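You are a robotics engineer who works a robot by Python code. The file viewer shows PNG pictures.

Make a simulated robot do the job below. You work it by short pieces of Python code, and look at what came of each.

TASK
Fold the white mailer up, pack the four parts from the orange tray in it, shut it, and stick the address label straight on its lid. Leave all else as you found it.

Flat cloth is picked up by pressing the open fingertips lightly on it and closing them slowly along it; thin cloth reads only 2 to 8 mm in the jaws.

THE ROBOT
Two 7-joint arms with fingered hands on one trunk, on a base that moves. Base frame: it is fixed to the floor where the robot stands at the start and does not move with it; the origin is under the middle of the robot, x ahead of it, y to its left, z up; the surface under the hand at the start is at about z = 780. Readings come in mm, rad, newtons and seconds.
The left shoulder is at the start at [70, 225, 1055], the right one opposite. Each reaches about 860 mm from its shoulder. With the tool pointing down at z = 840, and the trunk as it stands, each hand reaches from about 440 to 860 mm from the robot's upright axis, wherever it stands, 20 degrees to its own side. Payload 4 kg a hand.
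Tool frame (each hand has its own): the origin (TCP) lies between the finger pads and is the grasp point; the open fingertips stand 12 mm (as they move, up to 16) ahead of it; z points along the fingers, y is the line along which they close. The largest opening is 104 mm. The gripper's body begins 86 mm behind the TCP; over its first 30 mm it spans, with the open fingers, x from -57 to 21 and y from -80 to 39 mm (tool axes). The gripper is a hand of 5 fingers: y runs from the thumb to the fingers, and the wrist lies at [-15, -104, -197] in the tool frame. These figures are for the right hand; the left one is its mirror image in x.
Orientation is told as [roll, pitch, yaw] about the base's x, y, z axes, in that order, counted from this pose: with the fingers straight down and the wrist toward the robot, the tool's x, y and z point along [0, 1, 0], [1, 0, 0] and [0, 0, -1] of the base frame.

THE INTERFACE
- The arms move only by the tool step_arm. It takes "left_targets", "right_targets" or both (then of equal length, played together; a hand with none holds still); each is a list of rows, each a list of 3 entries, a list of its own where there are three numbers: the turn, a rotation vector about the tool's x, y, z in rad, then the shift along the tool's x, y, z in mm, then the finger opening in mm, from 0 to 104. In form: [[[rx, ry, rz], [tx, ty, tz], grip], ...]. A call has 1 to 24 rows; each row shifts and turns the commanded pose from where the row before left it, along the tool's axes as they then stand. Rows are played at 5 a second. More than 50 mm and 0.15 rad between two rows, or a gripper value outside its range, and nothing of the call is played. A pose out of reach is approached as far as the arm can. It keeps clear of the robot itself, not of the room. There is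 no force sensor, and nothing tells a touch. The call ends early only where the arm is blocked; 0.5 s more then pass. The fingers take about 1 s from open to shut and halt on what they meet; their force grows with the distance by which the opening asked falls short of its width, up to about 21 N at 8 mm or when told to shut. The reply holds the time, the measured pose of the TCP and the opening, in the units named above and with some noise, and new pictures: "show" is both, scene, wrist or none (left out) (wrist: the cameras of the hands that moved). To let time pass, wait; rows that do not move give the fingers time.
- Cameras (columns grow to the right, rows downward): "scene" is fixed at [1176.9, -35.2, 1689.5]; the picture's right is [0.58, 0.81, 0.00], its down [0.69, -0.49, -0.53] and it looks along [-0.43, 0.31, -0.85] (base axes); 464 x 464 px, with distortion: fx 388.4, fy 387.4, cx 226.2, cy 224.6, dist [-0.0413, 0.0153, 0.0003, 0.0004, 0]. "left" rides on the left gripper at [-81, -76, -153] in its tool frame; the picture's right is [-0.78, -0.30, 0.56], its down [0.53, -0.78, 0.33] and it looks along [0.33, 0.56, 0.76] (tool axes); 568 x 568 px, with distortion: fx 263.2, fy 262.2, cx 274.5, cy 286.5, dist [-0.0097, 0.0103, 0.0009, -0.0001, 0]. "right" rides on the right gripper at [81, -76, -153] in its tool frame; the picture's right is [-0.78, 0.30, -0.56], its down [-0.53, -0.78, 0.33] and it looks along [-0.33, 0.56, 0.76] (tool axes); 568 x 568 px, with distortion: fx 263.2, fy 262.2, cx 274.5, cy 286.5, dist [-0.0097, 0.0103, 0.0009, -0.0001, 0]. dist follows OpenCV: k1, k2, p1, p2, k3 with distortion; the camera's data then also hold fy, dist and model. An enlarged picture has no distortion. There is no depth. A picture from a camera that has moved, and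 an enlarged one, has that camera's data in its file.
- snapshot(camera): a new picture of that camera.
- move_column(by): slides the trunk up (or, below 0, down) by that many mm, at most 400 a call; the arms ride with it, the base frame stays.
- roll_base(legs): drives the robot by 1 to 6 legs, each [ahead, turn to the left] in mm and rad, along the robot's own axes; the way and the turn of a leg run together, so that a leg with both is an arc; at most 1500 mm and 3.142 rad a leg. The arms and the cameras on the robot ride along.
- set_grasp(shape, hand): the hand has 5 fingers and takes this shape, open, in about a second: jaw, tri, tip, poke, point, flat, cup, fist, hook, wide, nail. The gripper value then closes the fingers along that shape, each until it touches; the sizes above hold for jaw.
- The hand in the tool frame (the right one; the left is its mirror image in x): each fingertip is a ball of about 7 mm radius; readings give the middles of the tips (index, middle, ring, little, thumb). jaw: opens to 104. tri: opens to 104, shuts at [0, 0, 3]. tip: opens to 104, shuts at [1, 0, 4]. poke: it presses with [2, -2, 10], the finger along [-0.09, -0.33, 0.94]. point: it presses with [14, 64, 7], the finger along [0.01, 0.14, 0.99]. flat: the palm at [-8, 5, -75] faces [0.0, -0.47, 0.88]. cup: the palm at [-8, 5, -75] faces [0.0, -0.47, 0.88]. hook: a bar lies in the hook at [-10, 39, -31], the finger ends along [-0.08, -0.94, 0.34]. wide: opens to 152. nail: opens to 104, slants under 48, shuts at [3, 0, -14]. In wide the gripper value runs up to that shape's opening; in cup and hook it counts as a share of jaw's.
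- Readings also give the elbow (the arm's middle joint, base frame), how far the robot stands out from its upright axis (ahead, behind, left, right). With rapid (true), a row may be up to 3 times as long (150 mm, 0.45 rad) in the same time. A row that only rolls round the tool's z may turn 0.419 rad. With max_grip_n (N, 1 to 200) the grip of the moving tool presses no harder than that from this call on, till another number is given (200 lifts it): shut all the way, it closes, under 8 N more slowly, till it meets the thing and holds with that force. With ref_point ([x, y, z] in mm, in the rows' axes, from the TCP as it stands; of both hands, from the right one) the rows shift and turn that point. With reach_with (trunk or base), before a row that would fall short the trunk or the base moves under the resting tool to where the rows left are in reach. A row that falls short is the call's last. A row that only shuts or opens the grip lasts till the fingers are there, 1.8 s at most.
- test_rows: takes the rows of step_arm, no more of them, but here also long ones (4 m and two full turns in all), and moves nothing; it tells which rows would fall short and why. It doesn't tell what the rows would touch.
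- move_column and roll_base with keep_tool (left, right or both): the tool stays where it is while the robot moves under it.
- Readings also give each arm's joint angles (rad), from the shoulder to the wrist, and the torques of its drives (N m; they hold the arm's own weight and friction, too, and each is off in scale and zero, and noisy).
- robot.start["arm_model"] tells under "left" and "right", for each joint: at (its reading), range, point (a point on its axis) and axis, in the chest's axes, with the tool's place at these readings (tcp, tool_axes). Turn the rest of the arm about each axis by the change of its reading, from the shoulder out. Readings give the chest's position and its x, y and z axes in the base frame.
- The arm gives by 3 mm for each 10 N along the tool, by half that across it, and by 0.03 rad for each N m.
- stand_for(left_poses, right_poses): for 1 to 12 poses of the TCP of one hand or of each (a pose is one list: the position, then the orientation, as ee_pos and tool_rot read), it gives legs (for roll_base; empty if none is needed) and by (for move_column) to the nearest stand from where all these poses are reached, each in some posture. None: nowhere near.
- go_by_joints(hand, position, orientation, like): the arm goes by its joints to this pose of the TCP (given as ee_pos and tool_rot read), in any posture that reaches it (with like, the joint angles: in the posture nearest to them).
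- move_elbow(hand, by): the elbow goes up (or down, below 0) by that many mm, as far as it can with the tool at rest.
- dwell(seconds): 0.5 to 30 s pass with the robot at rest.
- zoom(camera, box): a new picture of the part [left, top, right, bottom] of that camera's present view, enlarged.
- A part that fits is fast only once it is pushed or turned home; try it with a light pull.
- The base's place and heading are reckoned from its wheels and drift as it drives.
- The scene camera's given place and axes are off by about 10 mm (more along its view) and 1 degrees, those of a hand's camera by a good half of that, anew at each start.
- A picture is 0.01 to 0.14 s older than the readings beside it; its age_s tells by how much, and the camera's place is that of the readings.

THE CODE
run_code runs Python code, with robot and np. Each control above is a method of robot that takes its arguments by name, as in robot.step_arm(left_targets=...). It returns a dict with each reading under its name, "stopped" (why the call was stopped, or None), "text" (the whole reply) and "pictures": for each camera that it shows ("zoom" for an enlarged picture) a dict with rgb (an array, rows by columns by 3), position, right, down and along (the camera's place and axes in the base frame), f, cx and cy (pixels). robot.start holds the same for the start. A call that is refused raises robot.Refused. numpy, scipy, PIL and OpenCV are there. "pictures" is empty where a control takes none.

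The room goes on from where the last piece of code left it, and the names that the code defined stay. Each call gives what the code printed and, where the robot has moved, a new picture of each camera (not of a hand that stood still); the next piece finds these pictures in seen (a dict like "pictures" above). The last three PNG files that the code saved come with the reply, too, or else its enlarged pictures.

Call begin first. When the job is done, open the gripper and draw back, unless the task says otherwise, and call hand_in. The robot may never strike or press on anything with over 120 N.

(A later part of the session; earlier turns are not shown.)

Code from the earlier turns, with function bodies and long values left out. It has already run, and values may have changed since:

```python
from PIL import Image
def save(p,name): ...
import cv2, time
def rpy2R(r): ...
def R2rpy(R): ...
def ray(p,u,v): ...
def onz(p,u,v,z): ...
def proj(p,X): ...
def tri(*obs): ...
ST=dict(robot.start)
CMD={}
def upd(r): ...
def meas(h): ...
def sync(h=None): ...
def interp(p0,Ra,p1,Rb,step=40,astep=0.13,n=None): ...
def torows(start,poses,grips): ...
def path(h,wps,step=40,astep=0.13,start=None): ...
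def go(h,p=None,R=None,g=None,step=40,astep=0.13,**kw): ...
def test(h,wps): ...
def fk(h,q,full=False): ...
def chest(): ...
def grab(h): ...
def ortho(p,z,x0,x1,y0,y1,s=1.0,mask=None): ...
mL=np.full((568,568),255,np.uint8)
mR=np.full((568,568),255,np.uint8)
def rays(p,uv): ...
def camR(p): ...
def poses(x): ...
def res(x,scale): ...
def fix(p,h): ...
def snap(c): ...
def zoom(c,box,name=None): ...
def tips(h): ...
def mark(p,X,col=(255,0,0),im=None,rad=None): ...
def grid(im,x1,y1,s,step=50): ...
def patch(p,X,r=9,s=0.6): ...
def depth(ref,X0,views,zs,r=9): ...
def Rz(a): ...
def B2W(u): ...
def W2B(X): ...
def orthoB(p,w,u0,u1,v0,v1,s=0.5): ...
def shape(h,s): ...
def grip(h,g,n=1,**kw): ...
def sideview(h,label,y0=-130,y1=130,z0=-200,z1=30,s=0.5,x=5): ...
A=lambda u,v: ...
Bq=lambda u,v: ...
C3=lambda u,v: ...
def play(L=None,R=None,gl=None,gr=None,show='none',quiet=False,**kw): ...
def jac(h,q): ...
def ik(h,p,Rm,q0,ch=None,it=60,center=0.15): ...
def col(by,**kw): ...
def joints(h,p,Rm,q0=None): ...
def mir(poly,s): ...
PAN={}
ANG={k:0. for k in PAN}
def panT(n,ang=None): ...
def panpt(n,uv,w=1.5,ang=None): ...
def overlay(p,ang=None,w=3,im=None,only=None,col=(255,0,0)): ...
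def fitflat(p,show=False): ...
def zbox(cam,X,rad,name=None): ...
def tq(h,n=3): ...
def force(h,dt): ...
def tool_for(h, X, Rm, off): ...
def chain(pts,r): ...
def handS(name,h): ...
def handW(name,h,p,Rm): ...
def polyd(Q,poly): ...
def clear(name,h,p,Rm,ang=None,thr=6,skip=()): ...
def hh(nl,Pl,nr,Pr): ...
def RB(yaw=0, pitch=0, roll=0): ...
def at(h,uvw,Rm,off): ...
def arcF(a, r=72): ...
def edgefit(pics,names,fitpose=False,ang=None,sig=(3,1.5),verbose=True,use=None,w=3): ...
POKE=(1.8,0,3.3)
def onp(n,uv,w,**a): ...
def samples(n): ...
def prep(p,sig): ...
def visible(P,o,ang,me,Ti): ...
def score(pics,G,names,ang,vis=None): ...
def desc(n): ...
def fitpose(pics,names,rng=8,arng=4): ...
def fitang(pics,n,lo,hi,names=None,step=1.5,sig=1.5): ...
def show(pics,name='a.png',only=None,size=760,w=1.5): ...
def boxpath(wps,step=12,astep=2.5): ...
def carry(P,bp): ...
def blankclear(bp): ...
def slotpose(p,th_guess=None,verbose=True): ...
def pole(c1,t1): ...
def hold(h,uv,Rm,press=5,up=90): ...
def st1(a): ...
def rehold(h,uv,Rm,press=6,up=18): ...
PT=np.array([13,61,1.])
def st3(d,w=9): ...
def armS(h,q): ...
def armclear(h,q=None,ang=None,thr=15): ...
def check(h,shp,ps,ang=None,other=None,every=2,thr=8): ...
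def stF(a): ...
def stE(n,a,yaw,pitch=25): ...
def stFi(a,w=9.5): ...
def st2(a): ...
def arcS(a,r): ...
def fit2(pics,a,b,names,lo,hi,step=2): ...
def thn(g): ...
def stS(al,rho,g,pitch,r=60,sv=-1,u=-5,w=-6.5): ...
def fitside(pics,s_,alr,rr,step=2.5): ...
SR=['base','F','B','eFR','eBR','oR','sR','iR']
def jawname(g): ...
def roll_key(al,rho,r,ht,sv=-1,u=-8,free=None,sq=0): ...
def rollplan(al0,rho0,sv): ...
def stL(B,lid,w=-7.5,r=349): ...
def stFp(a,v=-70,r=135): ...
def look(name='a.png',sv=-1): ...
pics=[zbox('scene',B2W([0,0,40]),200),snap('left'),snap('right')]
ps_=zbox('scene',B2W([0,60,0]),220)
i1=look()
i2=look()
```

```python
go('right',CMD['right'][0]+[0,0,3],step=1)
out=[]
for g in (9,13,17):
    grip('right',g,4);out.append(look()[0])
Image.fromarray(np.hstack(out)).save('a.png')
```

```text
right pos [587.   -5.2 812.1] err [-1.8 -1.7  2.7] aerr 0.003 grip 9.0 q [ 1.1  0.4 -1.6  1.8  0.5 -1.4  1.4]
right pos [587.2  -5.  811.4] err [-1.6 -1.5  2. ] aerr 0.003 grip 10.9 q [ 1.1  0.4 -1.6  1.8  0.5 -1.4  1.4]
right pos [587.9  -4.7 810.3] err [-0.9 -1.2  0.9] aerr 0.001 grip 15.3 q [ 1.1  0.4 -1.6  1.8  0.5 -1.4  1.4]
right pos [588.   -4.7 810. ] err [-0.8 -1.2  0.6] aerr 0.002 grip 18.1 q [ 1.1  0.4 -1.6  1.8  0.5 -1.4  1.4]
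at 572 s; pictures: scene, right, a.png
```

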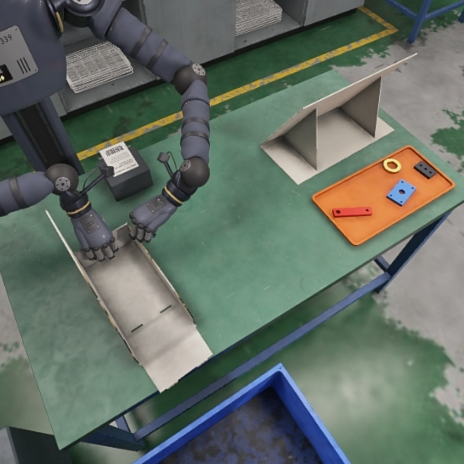

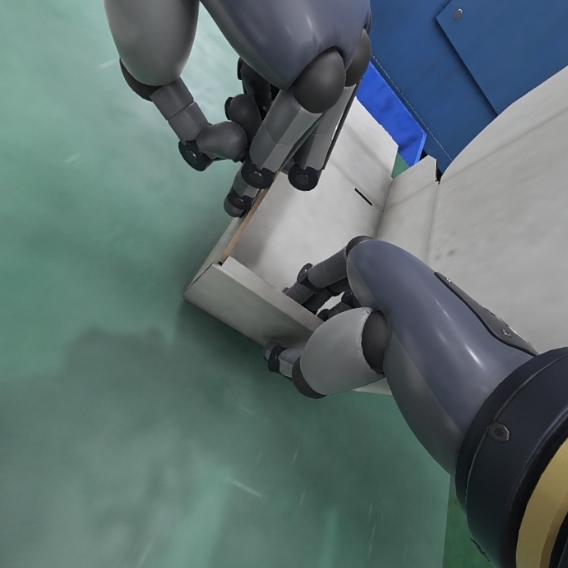

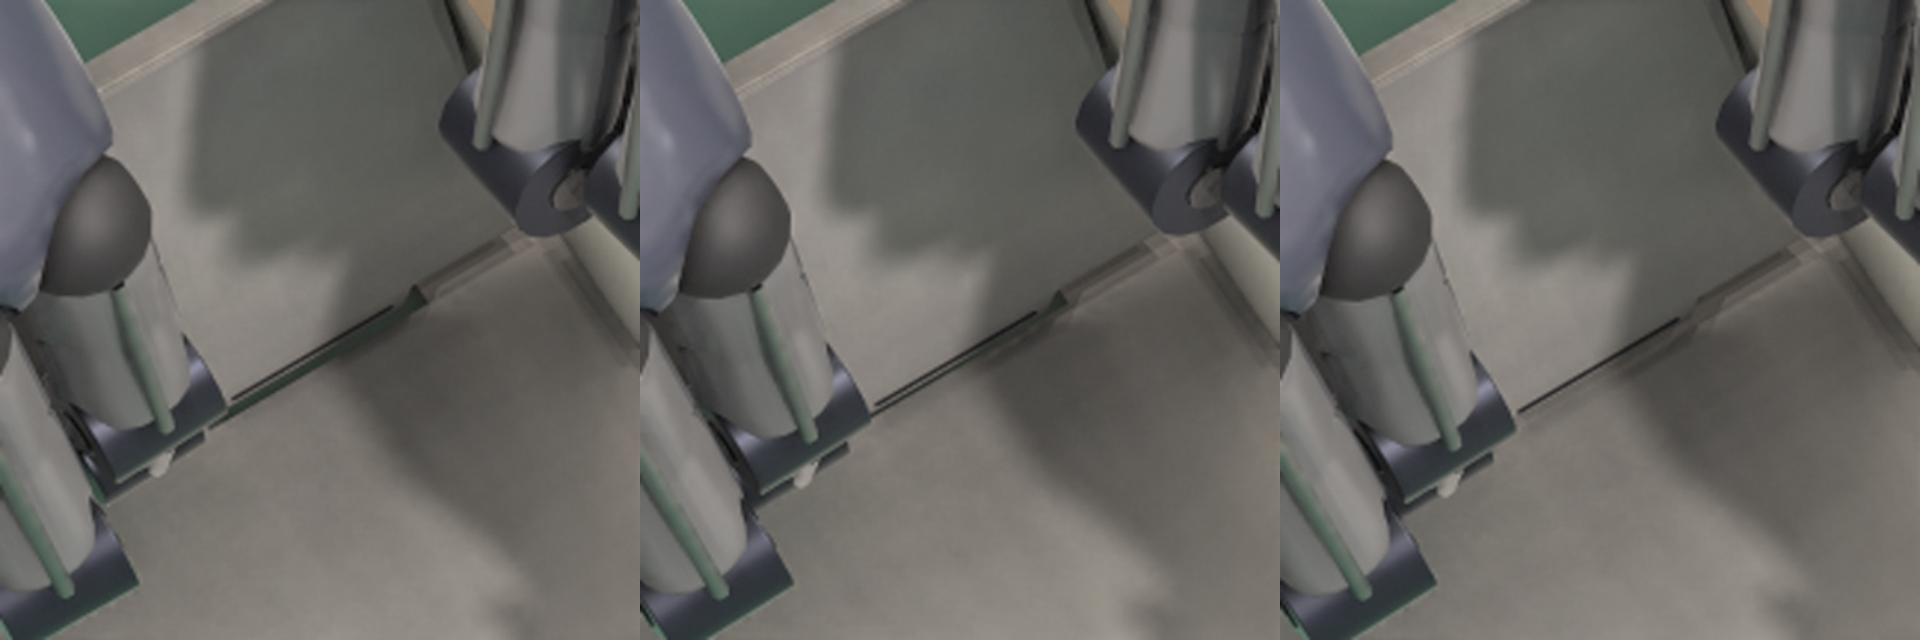

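```python
grip('right',11,3);grip('right',6,3)
go('left',CMD['left'][0]+B2W([-25,0,0])-B2W([0,0,0]),step=6,quiet=True)
go('left',CMD['left'][0]+B2W([-50,-20,50])-B2W([0,0,0]),step=20,quiet=True)
shape('left','point');print(ST['left_fingertips'][0])
RL=RB(0,20)
Pp=at('left',[-50,-113.5,83],RL,PT);Pu=at('left',[-55,-113.5,110],RL,PT)
check('left','point',path('left',[Pu,Pp],step=15),other=jawname(9),thr=3,every=1)
play(L=path('left',[Pu],step=20));go('left',*at('left',[-50,-113.5,92],RL,PT),step=6);t0=tq('left',2)
print(W2B(tips('left')[0]));a=zbox('right',B2W([-55,-112,75]),35);b=zbox('left',B2W([-55,-112,75]),35)
Image.fromarray(np.hstack([a['rgb'],b['rgb']])).save('a.png')
```

```text
right pos [588.1  -4.6 810.1] err [-0.7 -1.1  0.7] aerr 0.002 grip 13.0 q [ 1.1  0.4 -1.6  1.8  0.5 -1.4  1.4]
right pos [588.   -4.5 810.2] err [-0.8 -1.   0.8] aerr 0.002 grip 10.4 q [ 1.1  0.4 -1.6  1.8  0.5 -1.4  1.4]
[-13.5, 64.0, -0.2]
  3 [600.1 101.8 870.1] [(22, 'index', 'thumb')]
  4 [600.1  99.3 856.6] [(22, 'index', 'thumb')]
  5 [600.2  96.8 843.1] [('index', 'sR', 3), ('index', 'iR', 3), (22, 'index', 'thumb')]
checked 6 q end [ 0.7  0.7 -0.9  1.5  1.8 -1.  -1.2]
left pos [600.8 100.8 871.2] err [ 0.7 -1.   1.1] aerr 0.002 grip 95.8 q [ 0.8  0.8 -1.   1.6  1.9 -1.  -1.2]
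left pos [599.7  97.7 853.5] err [-0.5  0.9  1.4] aerr 0.004 grip 95.8 q [ 0.7  0.7 -1.   1.6  1.9 -1.  -1.2]
[ -51.  -114.9   95.6]
at 582 s; pictures: scene, right, left, a.png
```

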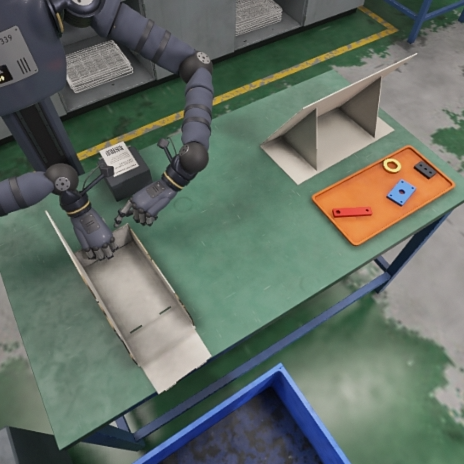

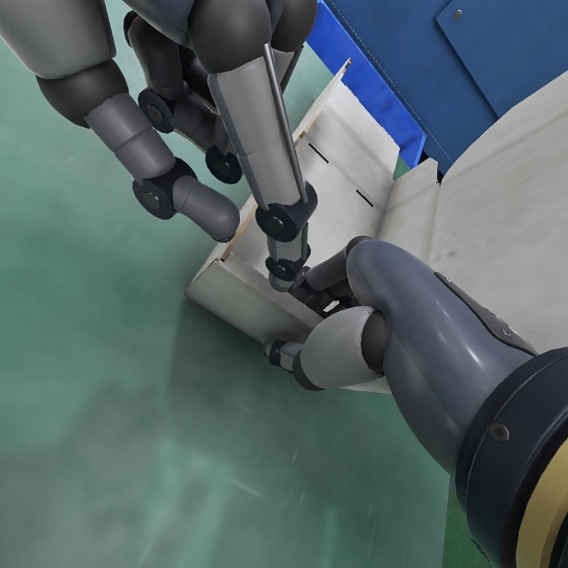

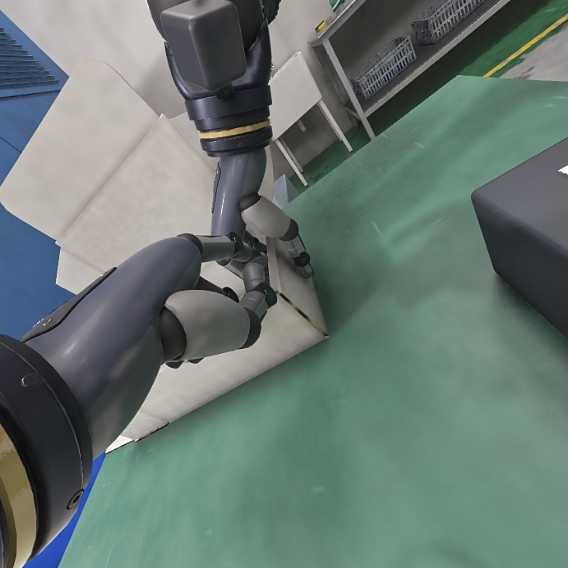

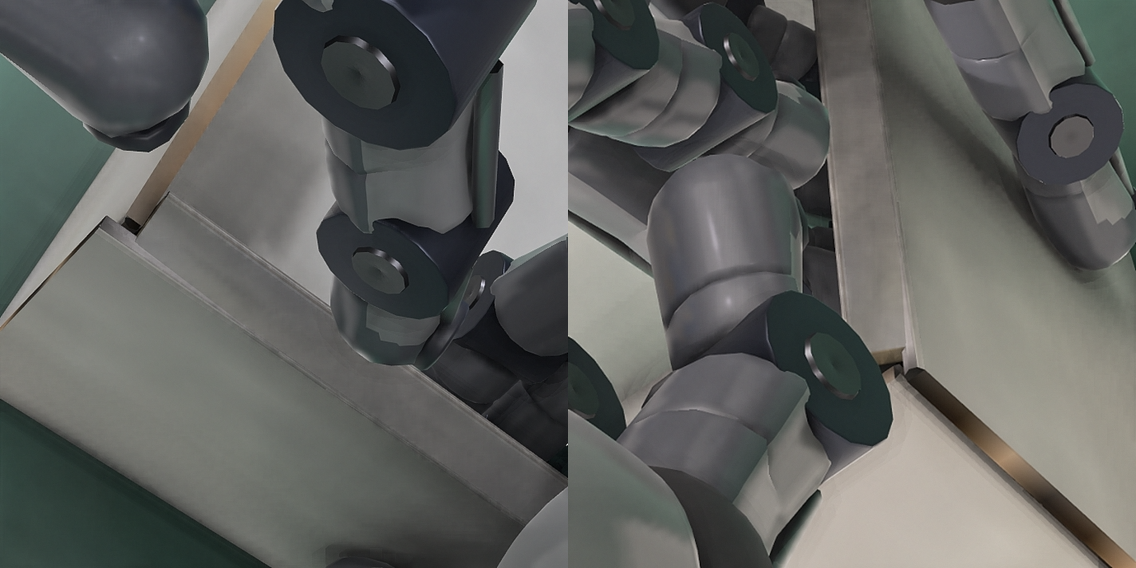

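```python
X,e=tri((a,137,236),(b,902-568,348));print(W2B(X),e)
X2,e=tri((a,105,217),(b,917-568,362));print(W2B(X2),e)
vs=W2B(X)[1]+6.0;ws=W2B(X)[2]
for dw in (12,8,5,2):
    go('left',*at('left',[-50,vs+1,ws+dw-1],RL,PT),step=3,quiet=True);print(dw,W2B(tips('left')[0]),force('left',tq('left',1)-t0))
i1=look();grip('right',12,3);i2=look()
Image.fromarray(np.vstack([np.hstack(i1),np.hstack(i2)])).save('a.png')
```

```text
[ -73.8 -118.2   76.2] [0.2, 0.2]
[ -78.  -119.4   76.6] [0.5, 0.5]
12 [ -50.7 -113.8   89.9] [-0.3 -0.5 -0.4]
8 [ -50.3 -112.3   85.4] [-0.3 -0.9  0.2]
5 [ -49.5 -114.7   84. ] [ 0.9 -1.5 -3.5]
2 [ -48.7 -112.5   82.9] [ 1.  -2.1 -6.5]
right pos [587.8  -4.5 810.6] err [-1.  -1.   1.2] aerr 0.002 grip 11.2 q [ 1.1  0.4 -1.6  1.8  0.5 -1.4  1.4]
at 588 s; pictures: scene, left, a.png
```

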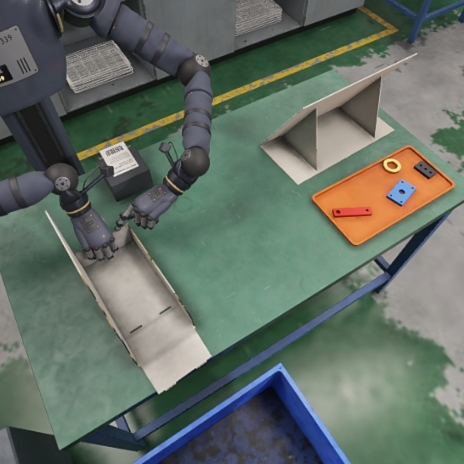

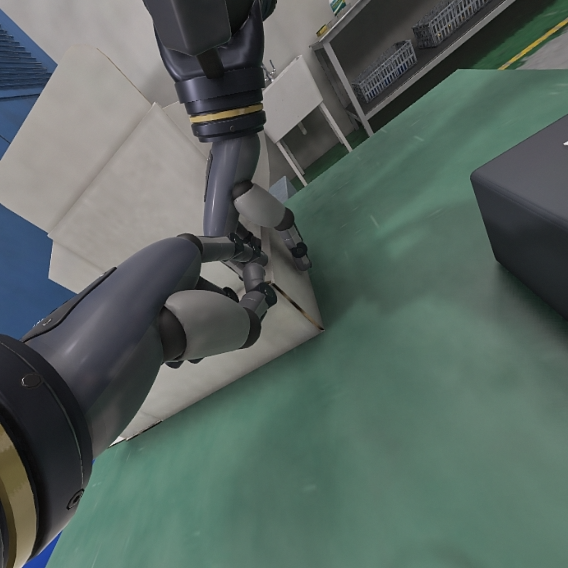

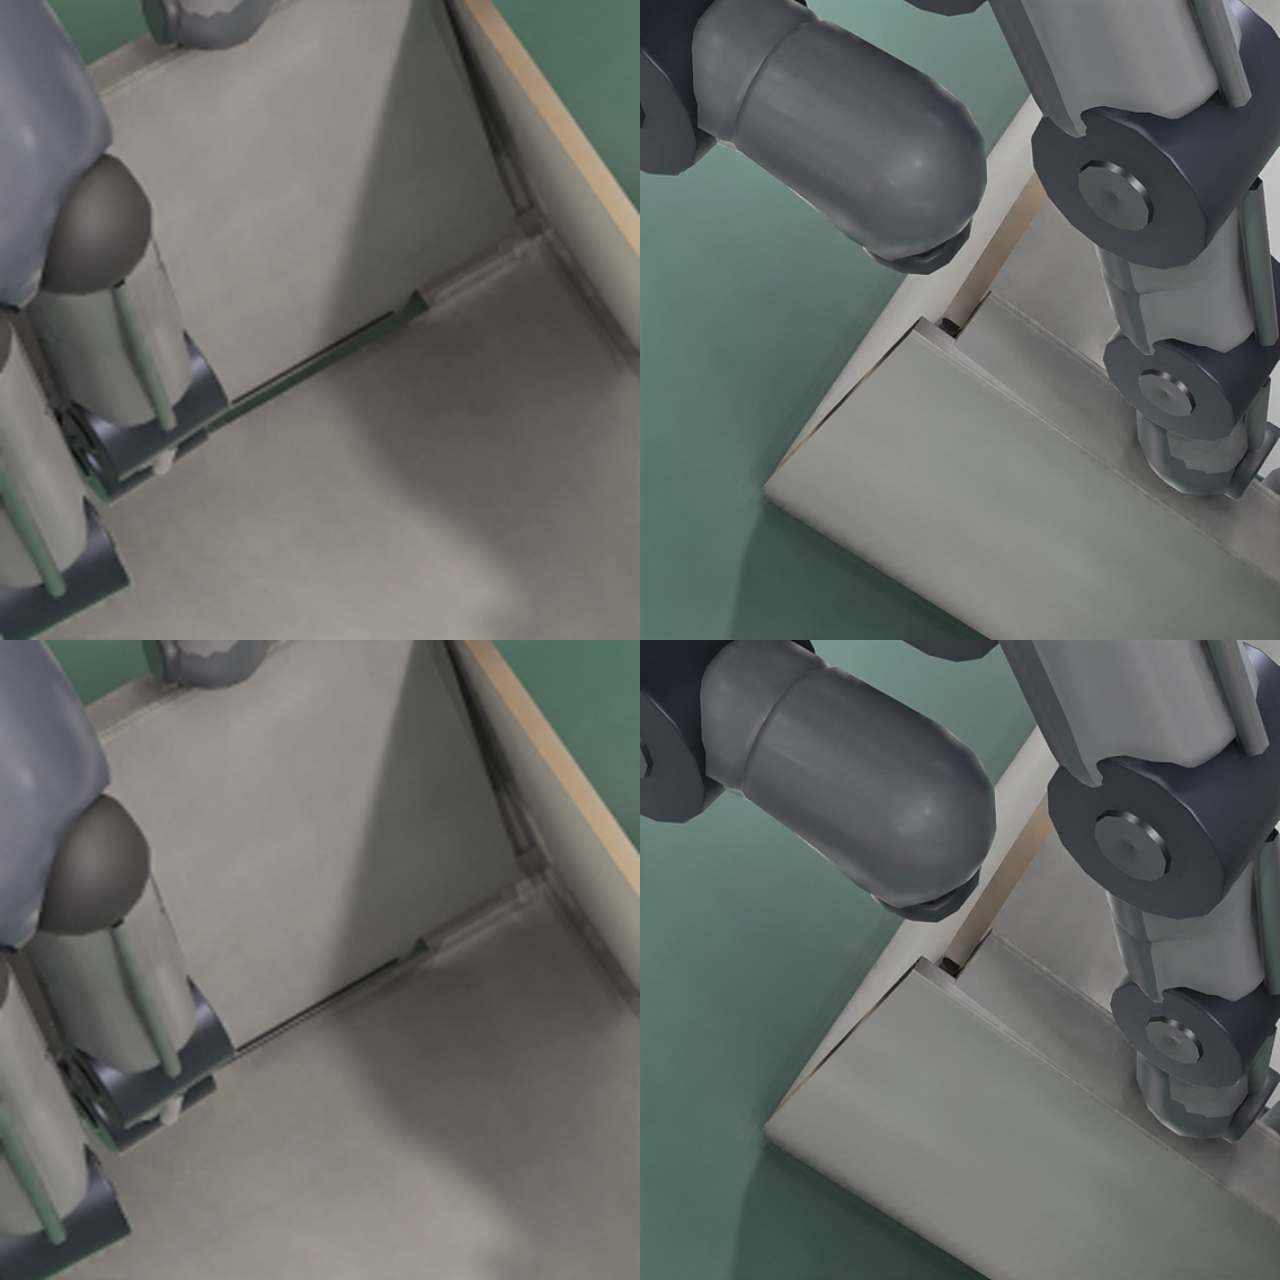

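```python
grip('right',9,3)
for dw in (-1,-3):
    go('left',*at('left',[-50,vs+1,ws+dw-1],RL,PT),step=2,quiet=True);print(dw,W2B(tips('left')[0]),force('left',tq('left',1)-t0))
out=[look()[0]]
for g in (14,20):
    grip('right',g,4);out.append(look()[0])
print(W2B(tips('left')[0]))
Image.fromarray(np.hstack(out)).save('a.png')
```

```text
right pos [588.1  -4.7 810.6] err [-0.7 -1.2  1.2] aerr 0.002 grip 10.4 q [ 1.1  0.4 -1.6  1.8  0.5 -1.4  1.4]
-1 [ -48.8 -113.    83.2] [ 1.2 -1.3 -9.4]
-3 [ -48.9 -113.    83.1] [  1.4  -1.2 -10.5]
right pos [588.   -5.1 810.5] err [-0.8 -1.6  1.1] aerr 0.002 grip 13.4 q [ 1.1  0.4 -1.6  1.8  0.5 -1.4  1.4]
right pos [586.1  -4.9 810.6] err [-2.7 -1.4  1.2] aerr 0.002 grip 19.7 q [ 1.1  0.4 -1.6  1.8  0.5 -1.4  1.4]
[ -48.6 -114.    81.7]
at 595 s; pictures: scene, right, a.png
```

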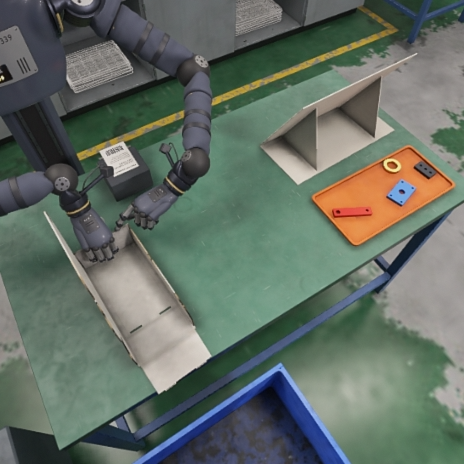

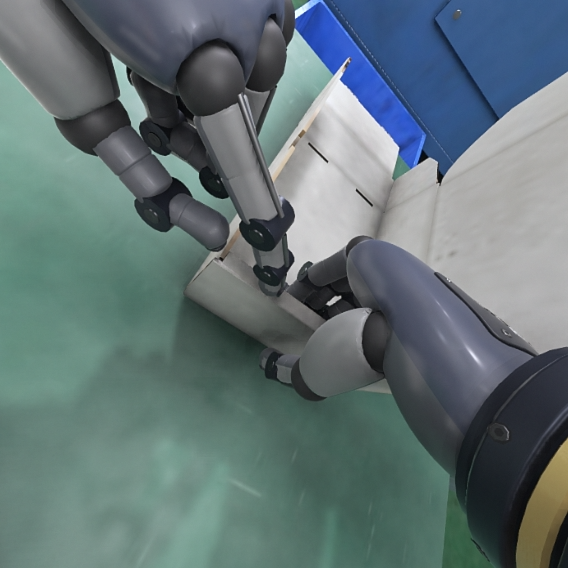

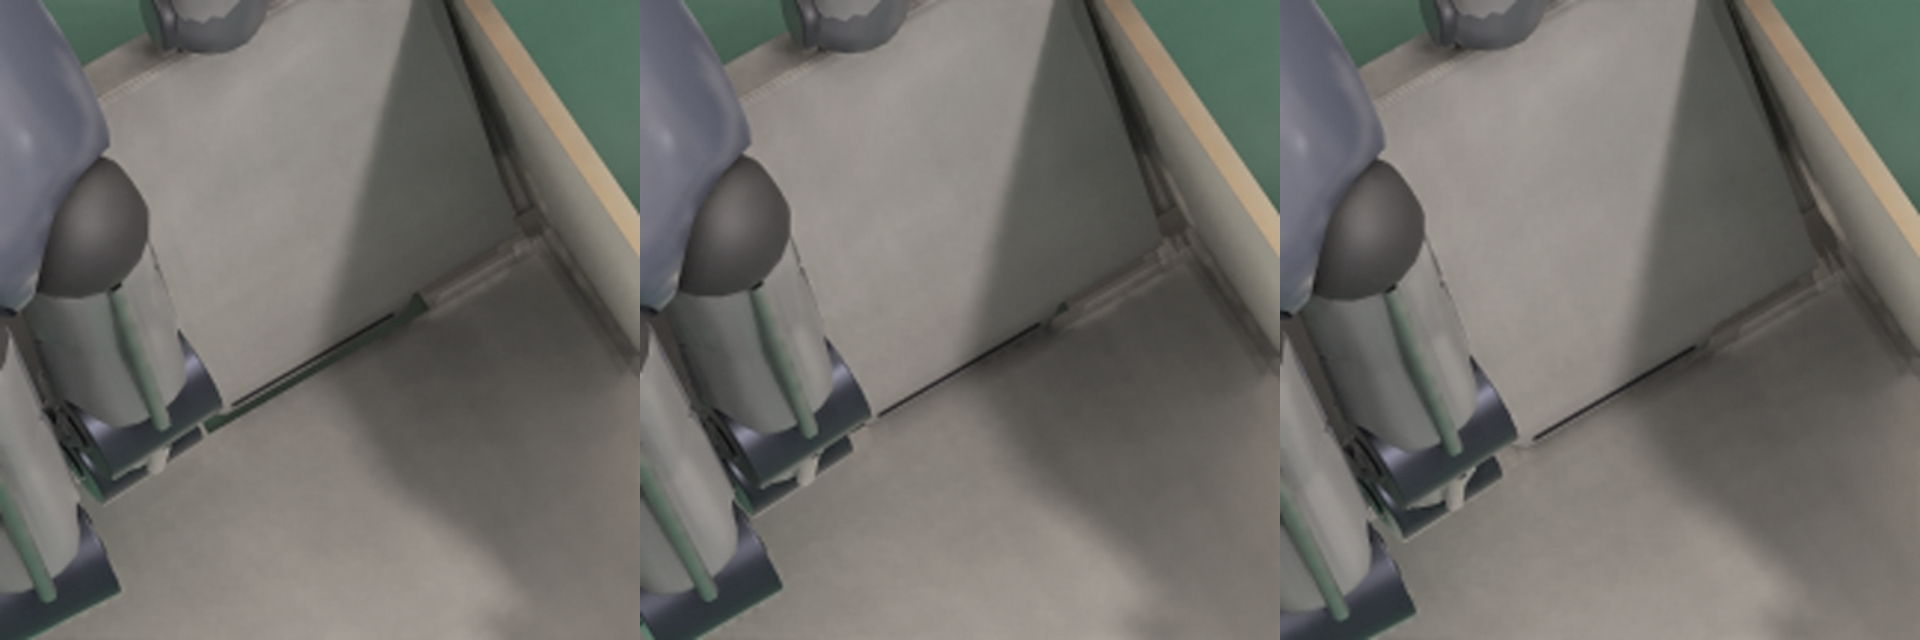

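```python
go('left',*at('left',[-50,vs+1,ws+2],RL,PT),step=2,quiet=True)
grip('right',14,2);grip('right',8,4)
go('left',*at('left',[-50,vs+1,ws-2],RL,PT),step=2,quiet=True)
sp=zbox('scene',B2W([-45,-111,8]),40)
go('left',*at('left',[-55,-110,ws+40],RL,PT),step=10,quiet=True)
su=zbox('scene',B2W([-45,-111,8]),40)
CAMO={'right':np.array([81,-76,-153.]),'left':np.array([-81,-76,-153.])}
def campose(h,X,Rm): return (np.array(X,float)-Rm@CAMO[h],Rm)
P=campose('left',B2W([-45,40,215]),RB(-70,-5));print(W2B(P[0]))
wp=[at('left',[-90,-40,150],RB(-20,10),PT),P]
check('left','point',path('left',wp),other=jawname(9),thr=8,every=1);print(test('left',wp)[:200])
```

```text
right pos [588.  -5. 811.] err [-0.8 -1.5  1.6] aerr 0.003 grip 12.5 q [ 1.1  0.4 -1.6  1.8  0.5 -1.4  1.4]
right pos [587.6  -5.1 810.6] err [-1.2 -1.6  1.2] aerr 0.003 grip 11.9 q [ 1.1  0.4 -1.6  1.8  0.5 -1.4  1.4]
[52.4  9.1 56. ]
  4 [698.7  78.3 896.3] [(22, 'index', 'palm')]
  5 [701.7  50.6 884.2] [(5, 'index', 'palm')]
  6 [704.8  22.8 872.1] [(-1, 'index', 'palm'), 'ik e 0.04 mg 0.03']
  7 [707.9  -4.9 860.1] [(5, 'index', 'palm'), 'ik e 0.11 mg 0.03']
  8 [710.9 -32.6 848. ] [('ring', 'lid', -1), ('little', 'lid', -10), ('palm', 'lid', -12), (15, 'index', 'palm'), 'ik e 0.19 mg 0.03']
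  9 [714.  -60.4 836. ] [('index', 'B', 4), ('index', 'lid', 4), ('middle', 'B', -3), ('middle', 'lid', -10), ('ring', 'lid', -7), ('little', 'lid', 3), ('palm', 'lid', -20), ('wrist', 'lid', -16), ('wrist', 'tuck', -14), ('wrist', 'dL', 1), 'ik e 0.27 mg 0.03']
checked 10 q end [ 1.3 -0.4 -1.3  0.1  1.6 -1.7 -2.3]
left hand would fall short: row 2 (row 2: joint 4 at its end (1 is at the shoulder); short by 103.0 mm and 0.419 rad; no clear posture reaches the last pose from here; it does with the base 100.0 mm a
at 601 s; pictures: scene, right, left, 785_zoom.png, 787_zoom.png
```

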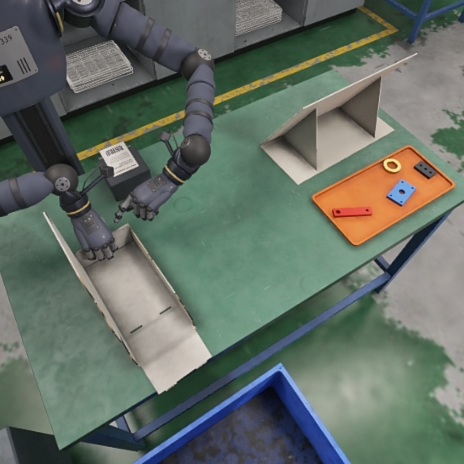

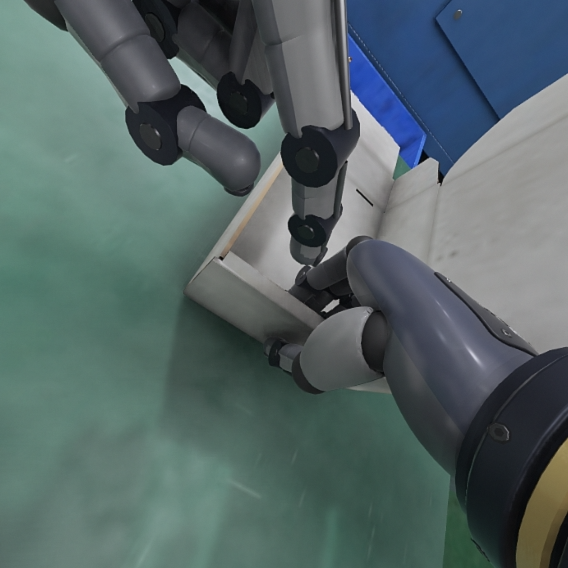

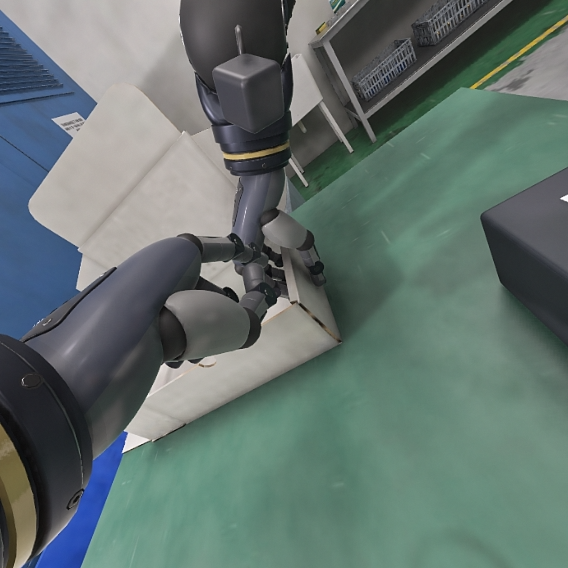

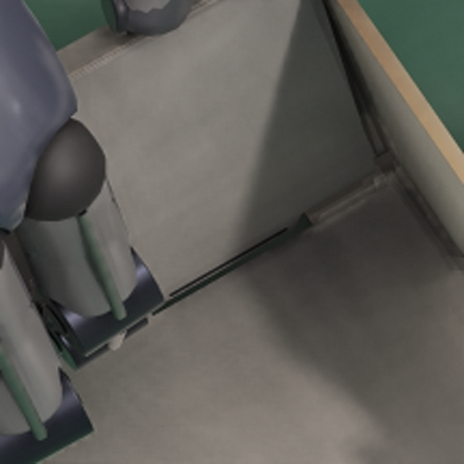

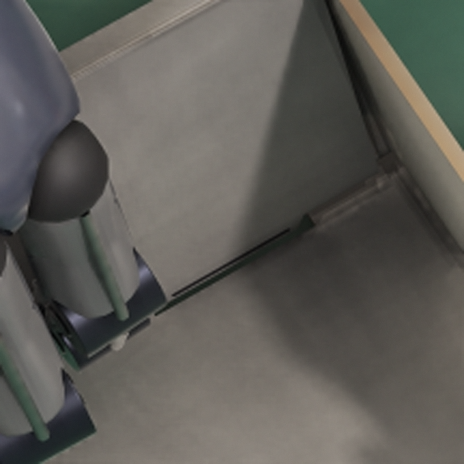

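```python
CAMAX={'left':np.array([[-0.78,-0.30,0.56],[0.53,-0.78,0.33],[0.33,0.56,0.76]]),'right':np.array([[-0.78,0.30,-0.56],[-0.53,-0.78,0.33],[-0.33,0.56,0.76]])}
def viewpose(h,shp,other,target,lo,hi,cost,n=1500,yaw=(-90,60),seed=0,top=3):
    rg=np.random.default_rng(seed);T=B2W(target);Ti={k:np.linalg.inv(panT(k)) for k in PAN};res=[];o='left' if h=='right' else 'right'
    OH=np.vstack(list(handW(other,o,*CMD[o]).values()))
    for i in range(n):
        cb=rg.uniform(lo,hi);Rm=RB(rg.uniform(*yaw),rg.uniform(-25,40),rg.uniform(-35,35));P=campose(h,B2W(cb),Rm)
        c=CAMAX[h]@(Rm.T@(T-B2W(cb)))
        if c[2]<30: continue
        u,v=263*c[0]/c[2]+274.5,262*c[1]/c[2]+286.5
        if not(40<u<528 and 40<v<528) or (mL if h=='left' else mR)[int(v)-25:int(v)+25,int(u)-25:int(u)+25].min()==0: continue
        if not visible(np.array([target],float),cb,ANG,None,Ti)[0]: continue
        d=B2W(cb)-T;L=np.linalg.norm(d);d/=L;t=np.clip((OH[:,:3]-T)@d,0,L)
        if (np.linalg.norm(OH[:,:3]-T-t[:,None]*d,axis=1)-OH[:,3]).min()<6: continue
        res.append((cost(cb),cb,P))
    res.sort(key=lambda r:r[0]);out=[]
    for cs,cb,P in res:
        if clear(shp,h,*P,thr=12): continue
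        if (hh(shp,P,other,CMD[o]) if h=='left' else hh(other,CMD[o],shp,P))[0]<25: continue
        q,e,mg,el=ik(h,*P,ST[h+'_joint angles'],it=25)
        if e>0.005 or mg<0.25 or armclear(h,q): continue
        print(round(cs,1),cb,P[0],np.round(R2rpy(P[1]),2).tolist());out.append(P)
        if len(out)>=top: break
    return out
VP=viewpose('left','point',jawname(9),[-45,-108,5],[-140,-40,90],[20,140,260],lambda c:-np.degrees(np.arctan2(c[1]+110,c[2])),n=4000)
```

```text
-28.9 [-120.3    1.1  201. ] [760.5 -21.6 861.1] [0.46, 0.33, -2.45]
-25.3 [-127.8    2.3  238. ] [777.6 -12.6 905.7] [0.52, 0.34, -2.35]
-23.3 [-138.9   -2.2  250.2] [756.5  32.7 879.6] [0.22, 0.39, -2.43]
at 601 s; pictures: none, as the robot has not moved
```

```python
P=campose('left',B2W([-310,-125,140]),RB(0,35));wp=[at('left',[-130,-80,130],RB(0,25),PT),P]
check('left','point',path('left',wp),other=jawname(9),thr=8,every=1)
play(L=path('left',wp))
a=zbox('left',B2W([-73,-115,72]),22);b=zbox('left',B2W([-73,-115,10]),22);c_=zbox('scene',B2W([60,-111,40]),50)
Image.fromarray(np.hstack([(255*(cv2.resize(p['rgb'],(640,640))/255.)**0.8).astype(np.uint8) for p in (a,b,c_)])).save('a.png')
```

```text
checked 4 q end [ 0.7  0.6 -0.7  1.   2.1 -1.3 -1.6]
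left pos [655.6 150.4 838.3] err [ 0.3 -0.2  0. ] aerr 0.003 grip 0.1 q [ 0.7  0.6 -0.8  1.   2.2 -1.3 -1.7]
at 602 s; pictures: scene, left, a.png
```

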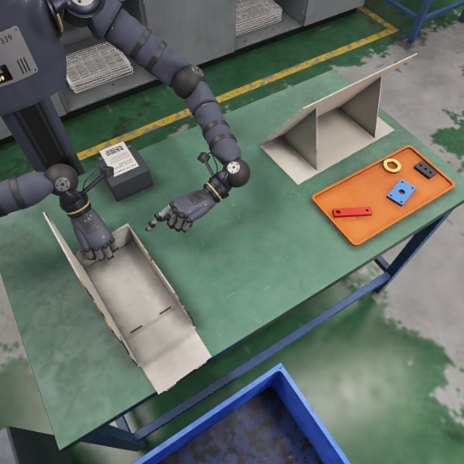

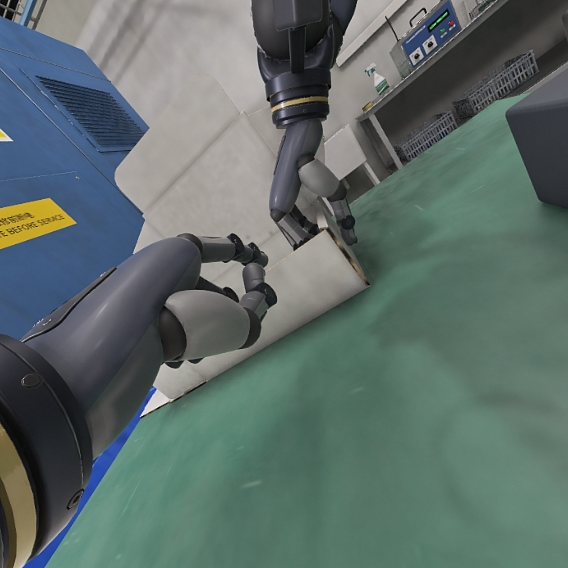

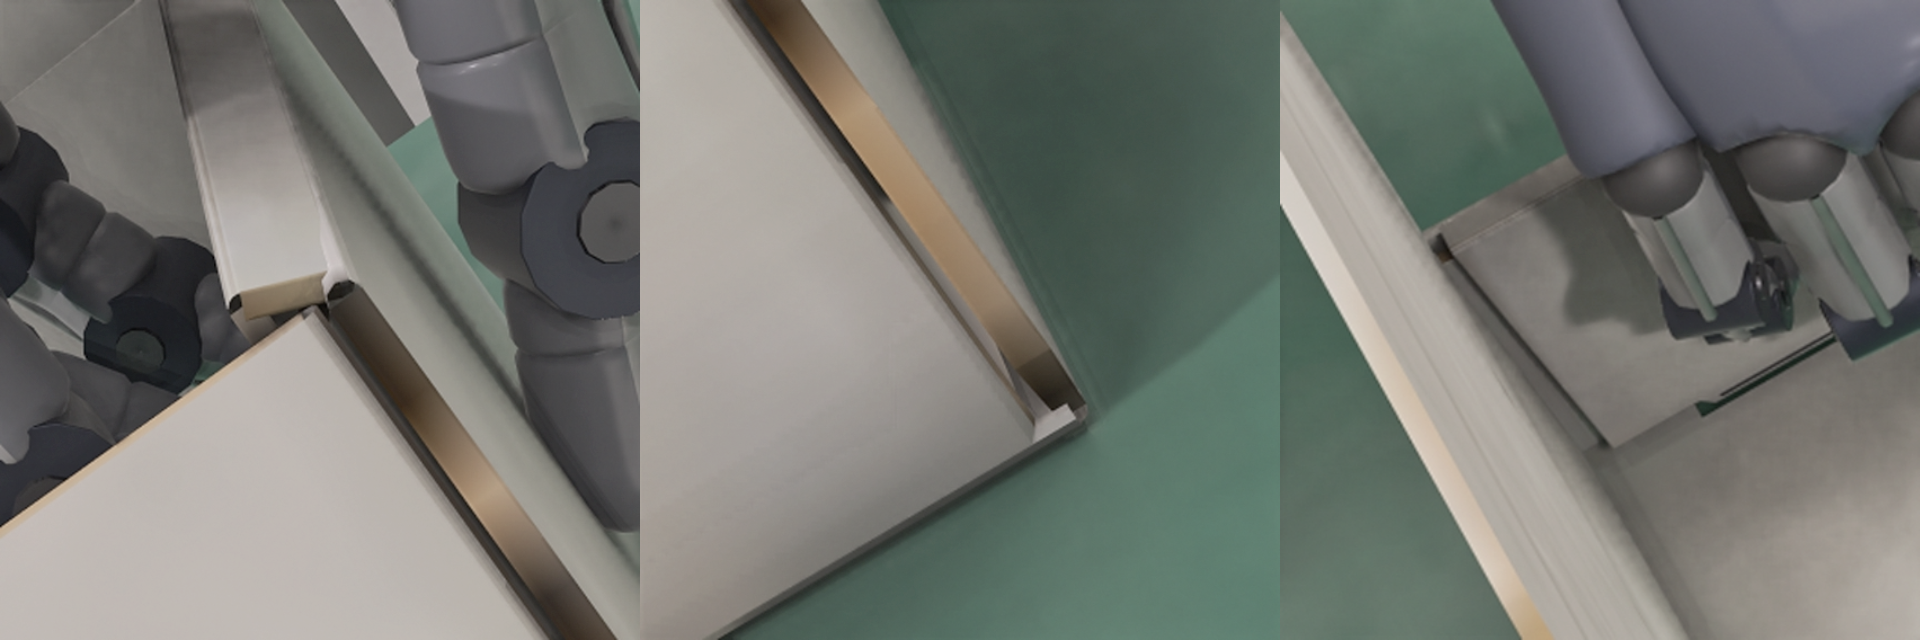

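```python
RL=RB(0,-3)
Pu=at('left',[-52,-112,110],RL,PT);Pp=at('left',[-50,-112,80],RL,PT)
check('left','point',path('left',[at('left',[-120,-90,130],RB(0,15),PT),Pu,Pp],step=25),other=jawname(9),thr=3,every=2)
play(L=path('left',[at('left',[-120,-90,130],RB(0,15),PT),Pu]));go('left',*at('left',[-50,-112,93],RL,PT),step=6);t0=tq('left',2)
grip('right',11,3)
out=[]
for w in (84,80,77,74):
    go('left',*at('left',[-50,-112,w],RL,PT),step=2,quiet=True);print(w,W2B(tips('left')[0]),force('left',tq('left',1)-t0))
    out.append(look()[0])
Image.fromarray(np.vstack([np.hstack(out[:2]),np.hstack(out[2:])])).save('a.png')
```

```text
6 [601.6 101.  879.2] [(18, 'index', 'palm')]
  7 [601.6 100.  864.2] [('index', 'eFR', 3), ('index', 'oR', 3), ('index', 'sR', -2), ('index', 'iR', -2), (20, 'index', 'palm')]
checked 8 q end [ 1.   0.7 -1.1  1.6  1.5 -1.2 -0.8]
left pos [599.7 101.  895.3] err [-1.9 -1.   1.1] aerr 0.003 grip 0.1 q [ 1.   0.7 -1.2  1.7  1.6 -1.2 -0.7]
left pos [601.   99.4 876.7] err [-0.6 -0.6 -0.5] aerr 0.004 grip 0.1 q [ 1.   0.7 -1.2  1.7  1.5 -1.2 -0.7]
right pos [586.5  -5.  811.3] err [-2.3 -1.5  1.9] aerr 0.002 grip 13.3 q [ 1.1  0.4 -1.6  1.8  0.5 -1.4  1.4]
84 [ -48.4 -113.7   84.7] [-0.7  0.6 -0.2]
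80 [ -47.1 -113.9   84.1] [-0.3 -0.2 -3.9]
77 [ -46.5 -112.6   84.7] [-0.5  0.3 -7. ]
74 [ -47.8 -112.9   84.1] [  0.2  -1.8 -12.3]
at 613 s; pictures: scene, left, a.png
```

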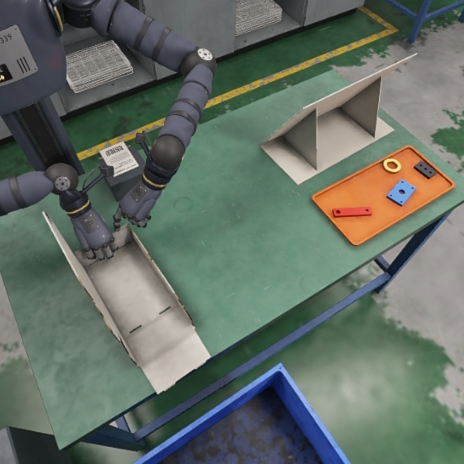

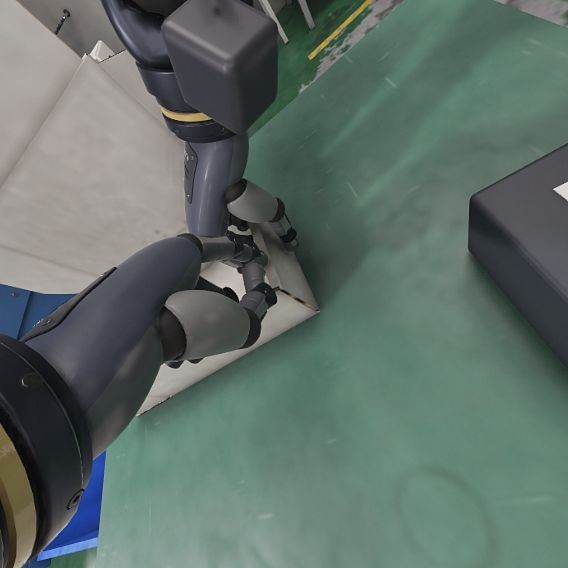

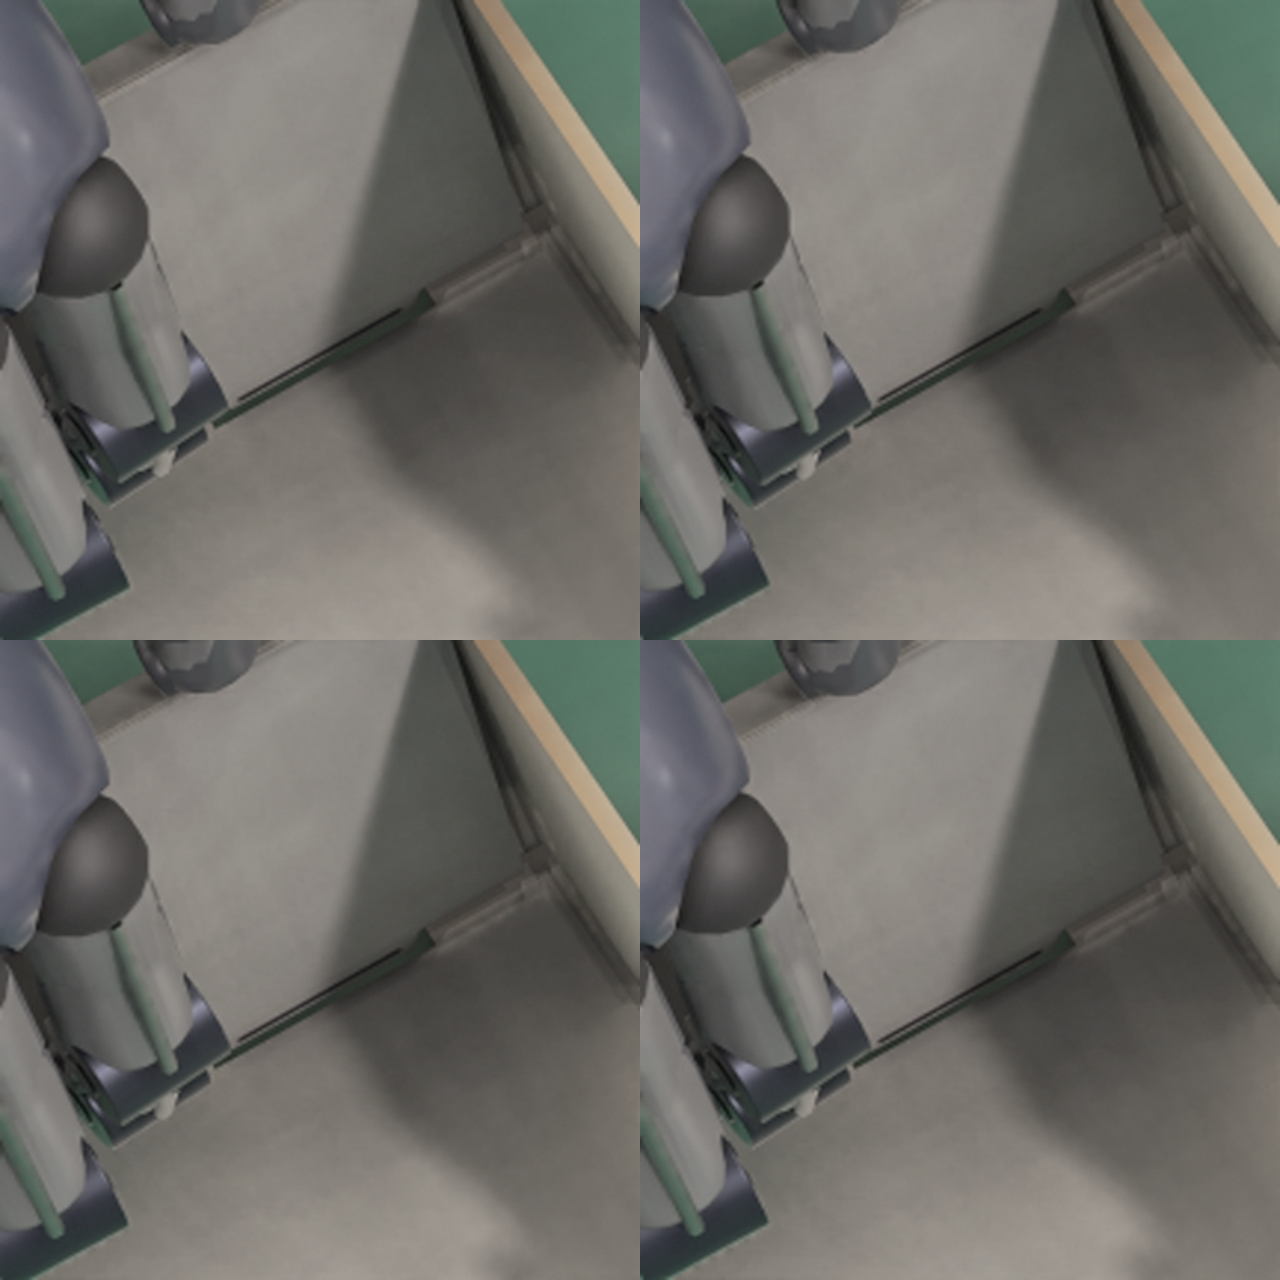

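```python
out=[]
for w in (71,68,65):
    go('left',*at('left',[-50,-111.5,w],RL,PT),step=1.5,quiet=True);f=force('left',tq('left',1)-t0);print(w,W2B(tips('left')[0]),ST['left_fingertips'][0],f)
    out.append(look())
    if f[2]<-27: break
Image.fromarray(np.vstack([np.hstack([o[0] for o in out]),np.hstack([o[1] for o in out])])).save('a.png')
```

```text
71 [ -46.9 -112.6   83.6] [-14.4, 62.2, 0.2] [  2.2  -3.7 -17.2]
68 [ -46.1 -113.9   82.6] [-14.0, 63.5, 1.1] [  1.1  -3.5 -19.9]
65 [ -46.  -113.8   84.8] [-14.4, 63.6, -1.3] [  1.7  -4.9 -23. ]
at 618 s; pictures: scene, a.png
```

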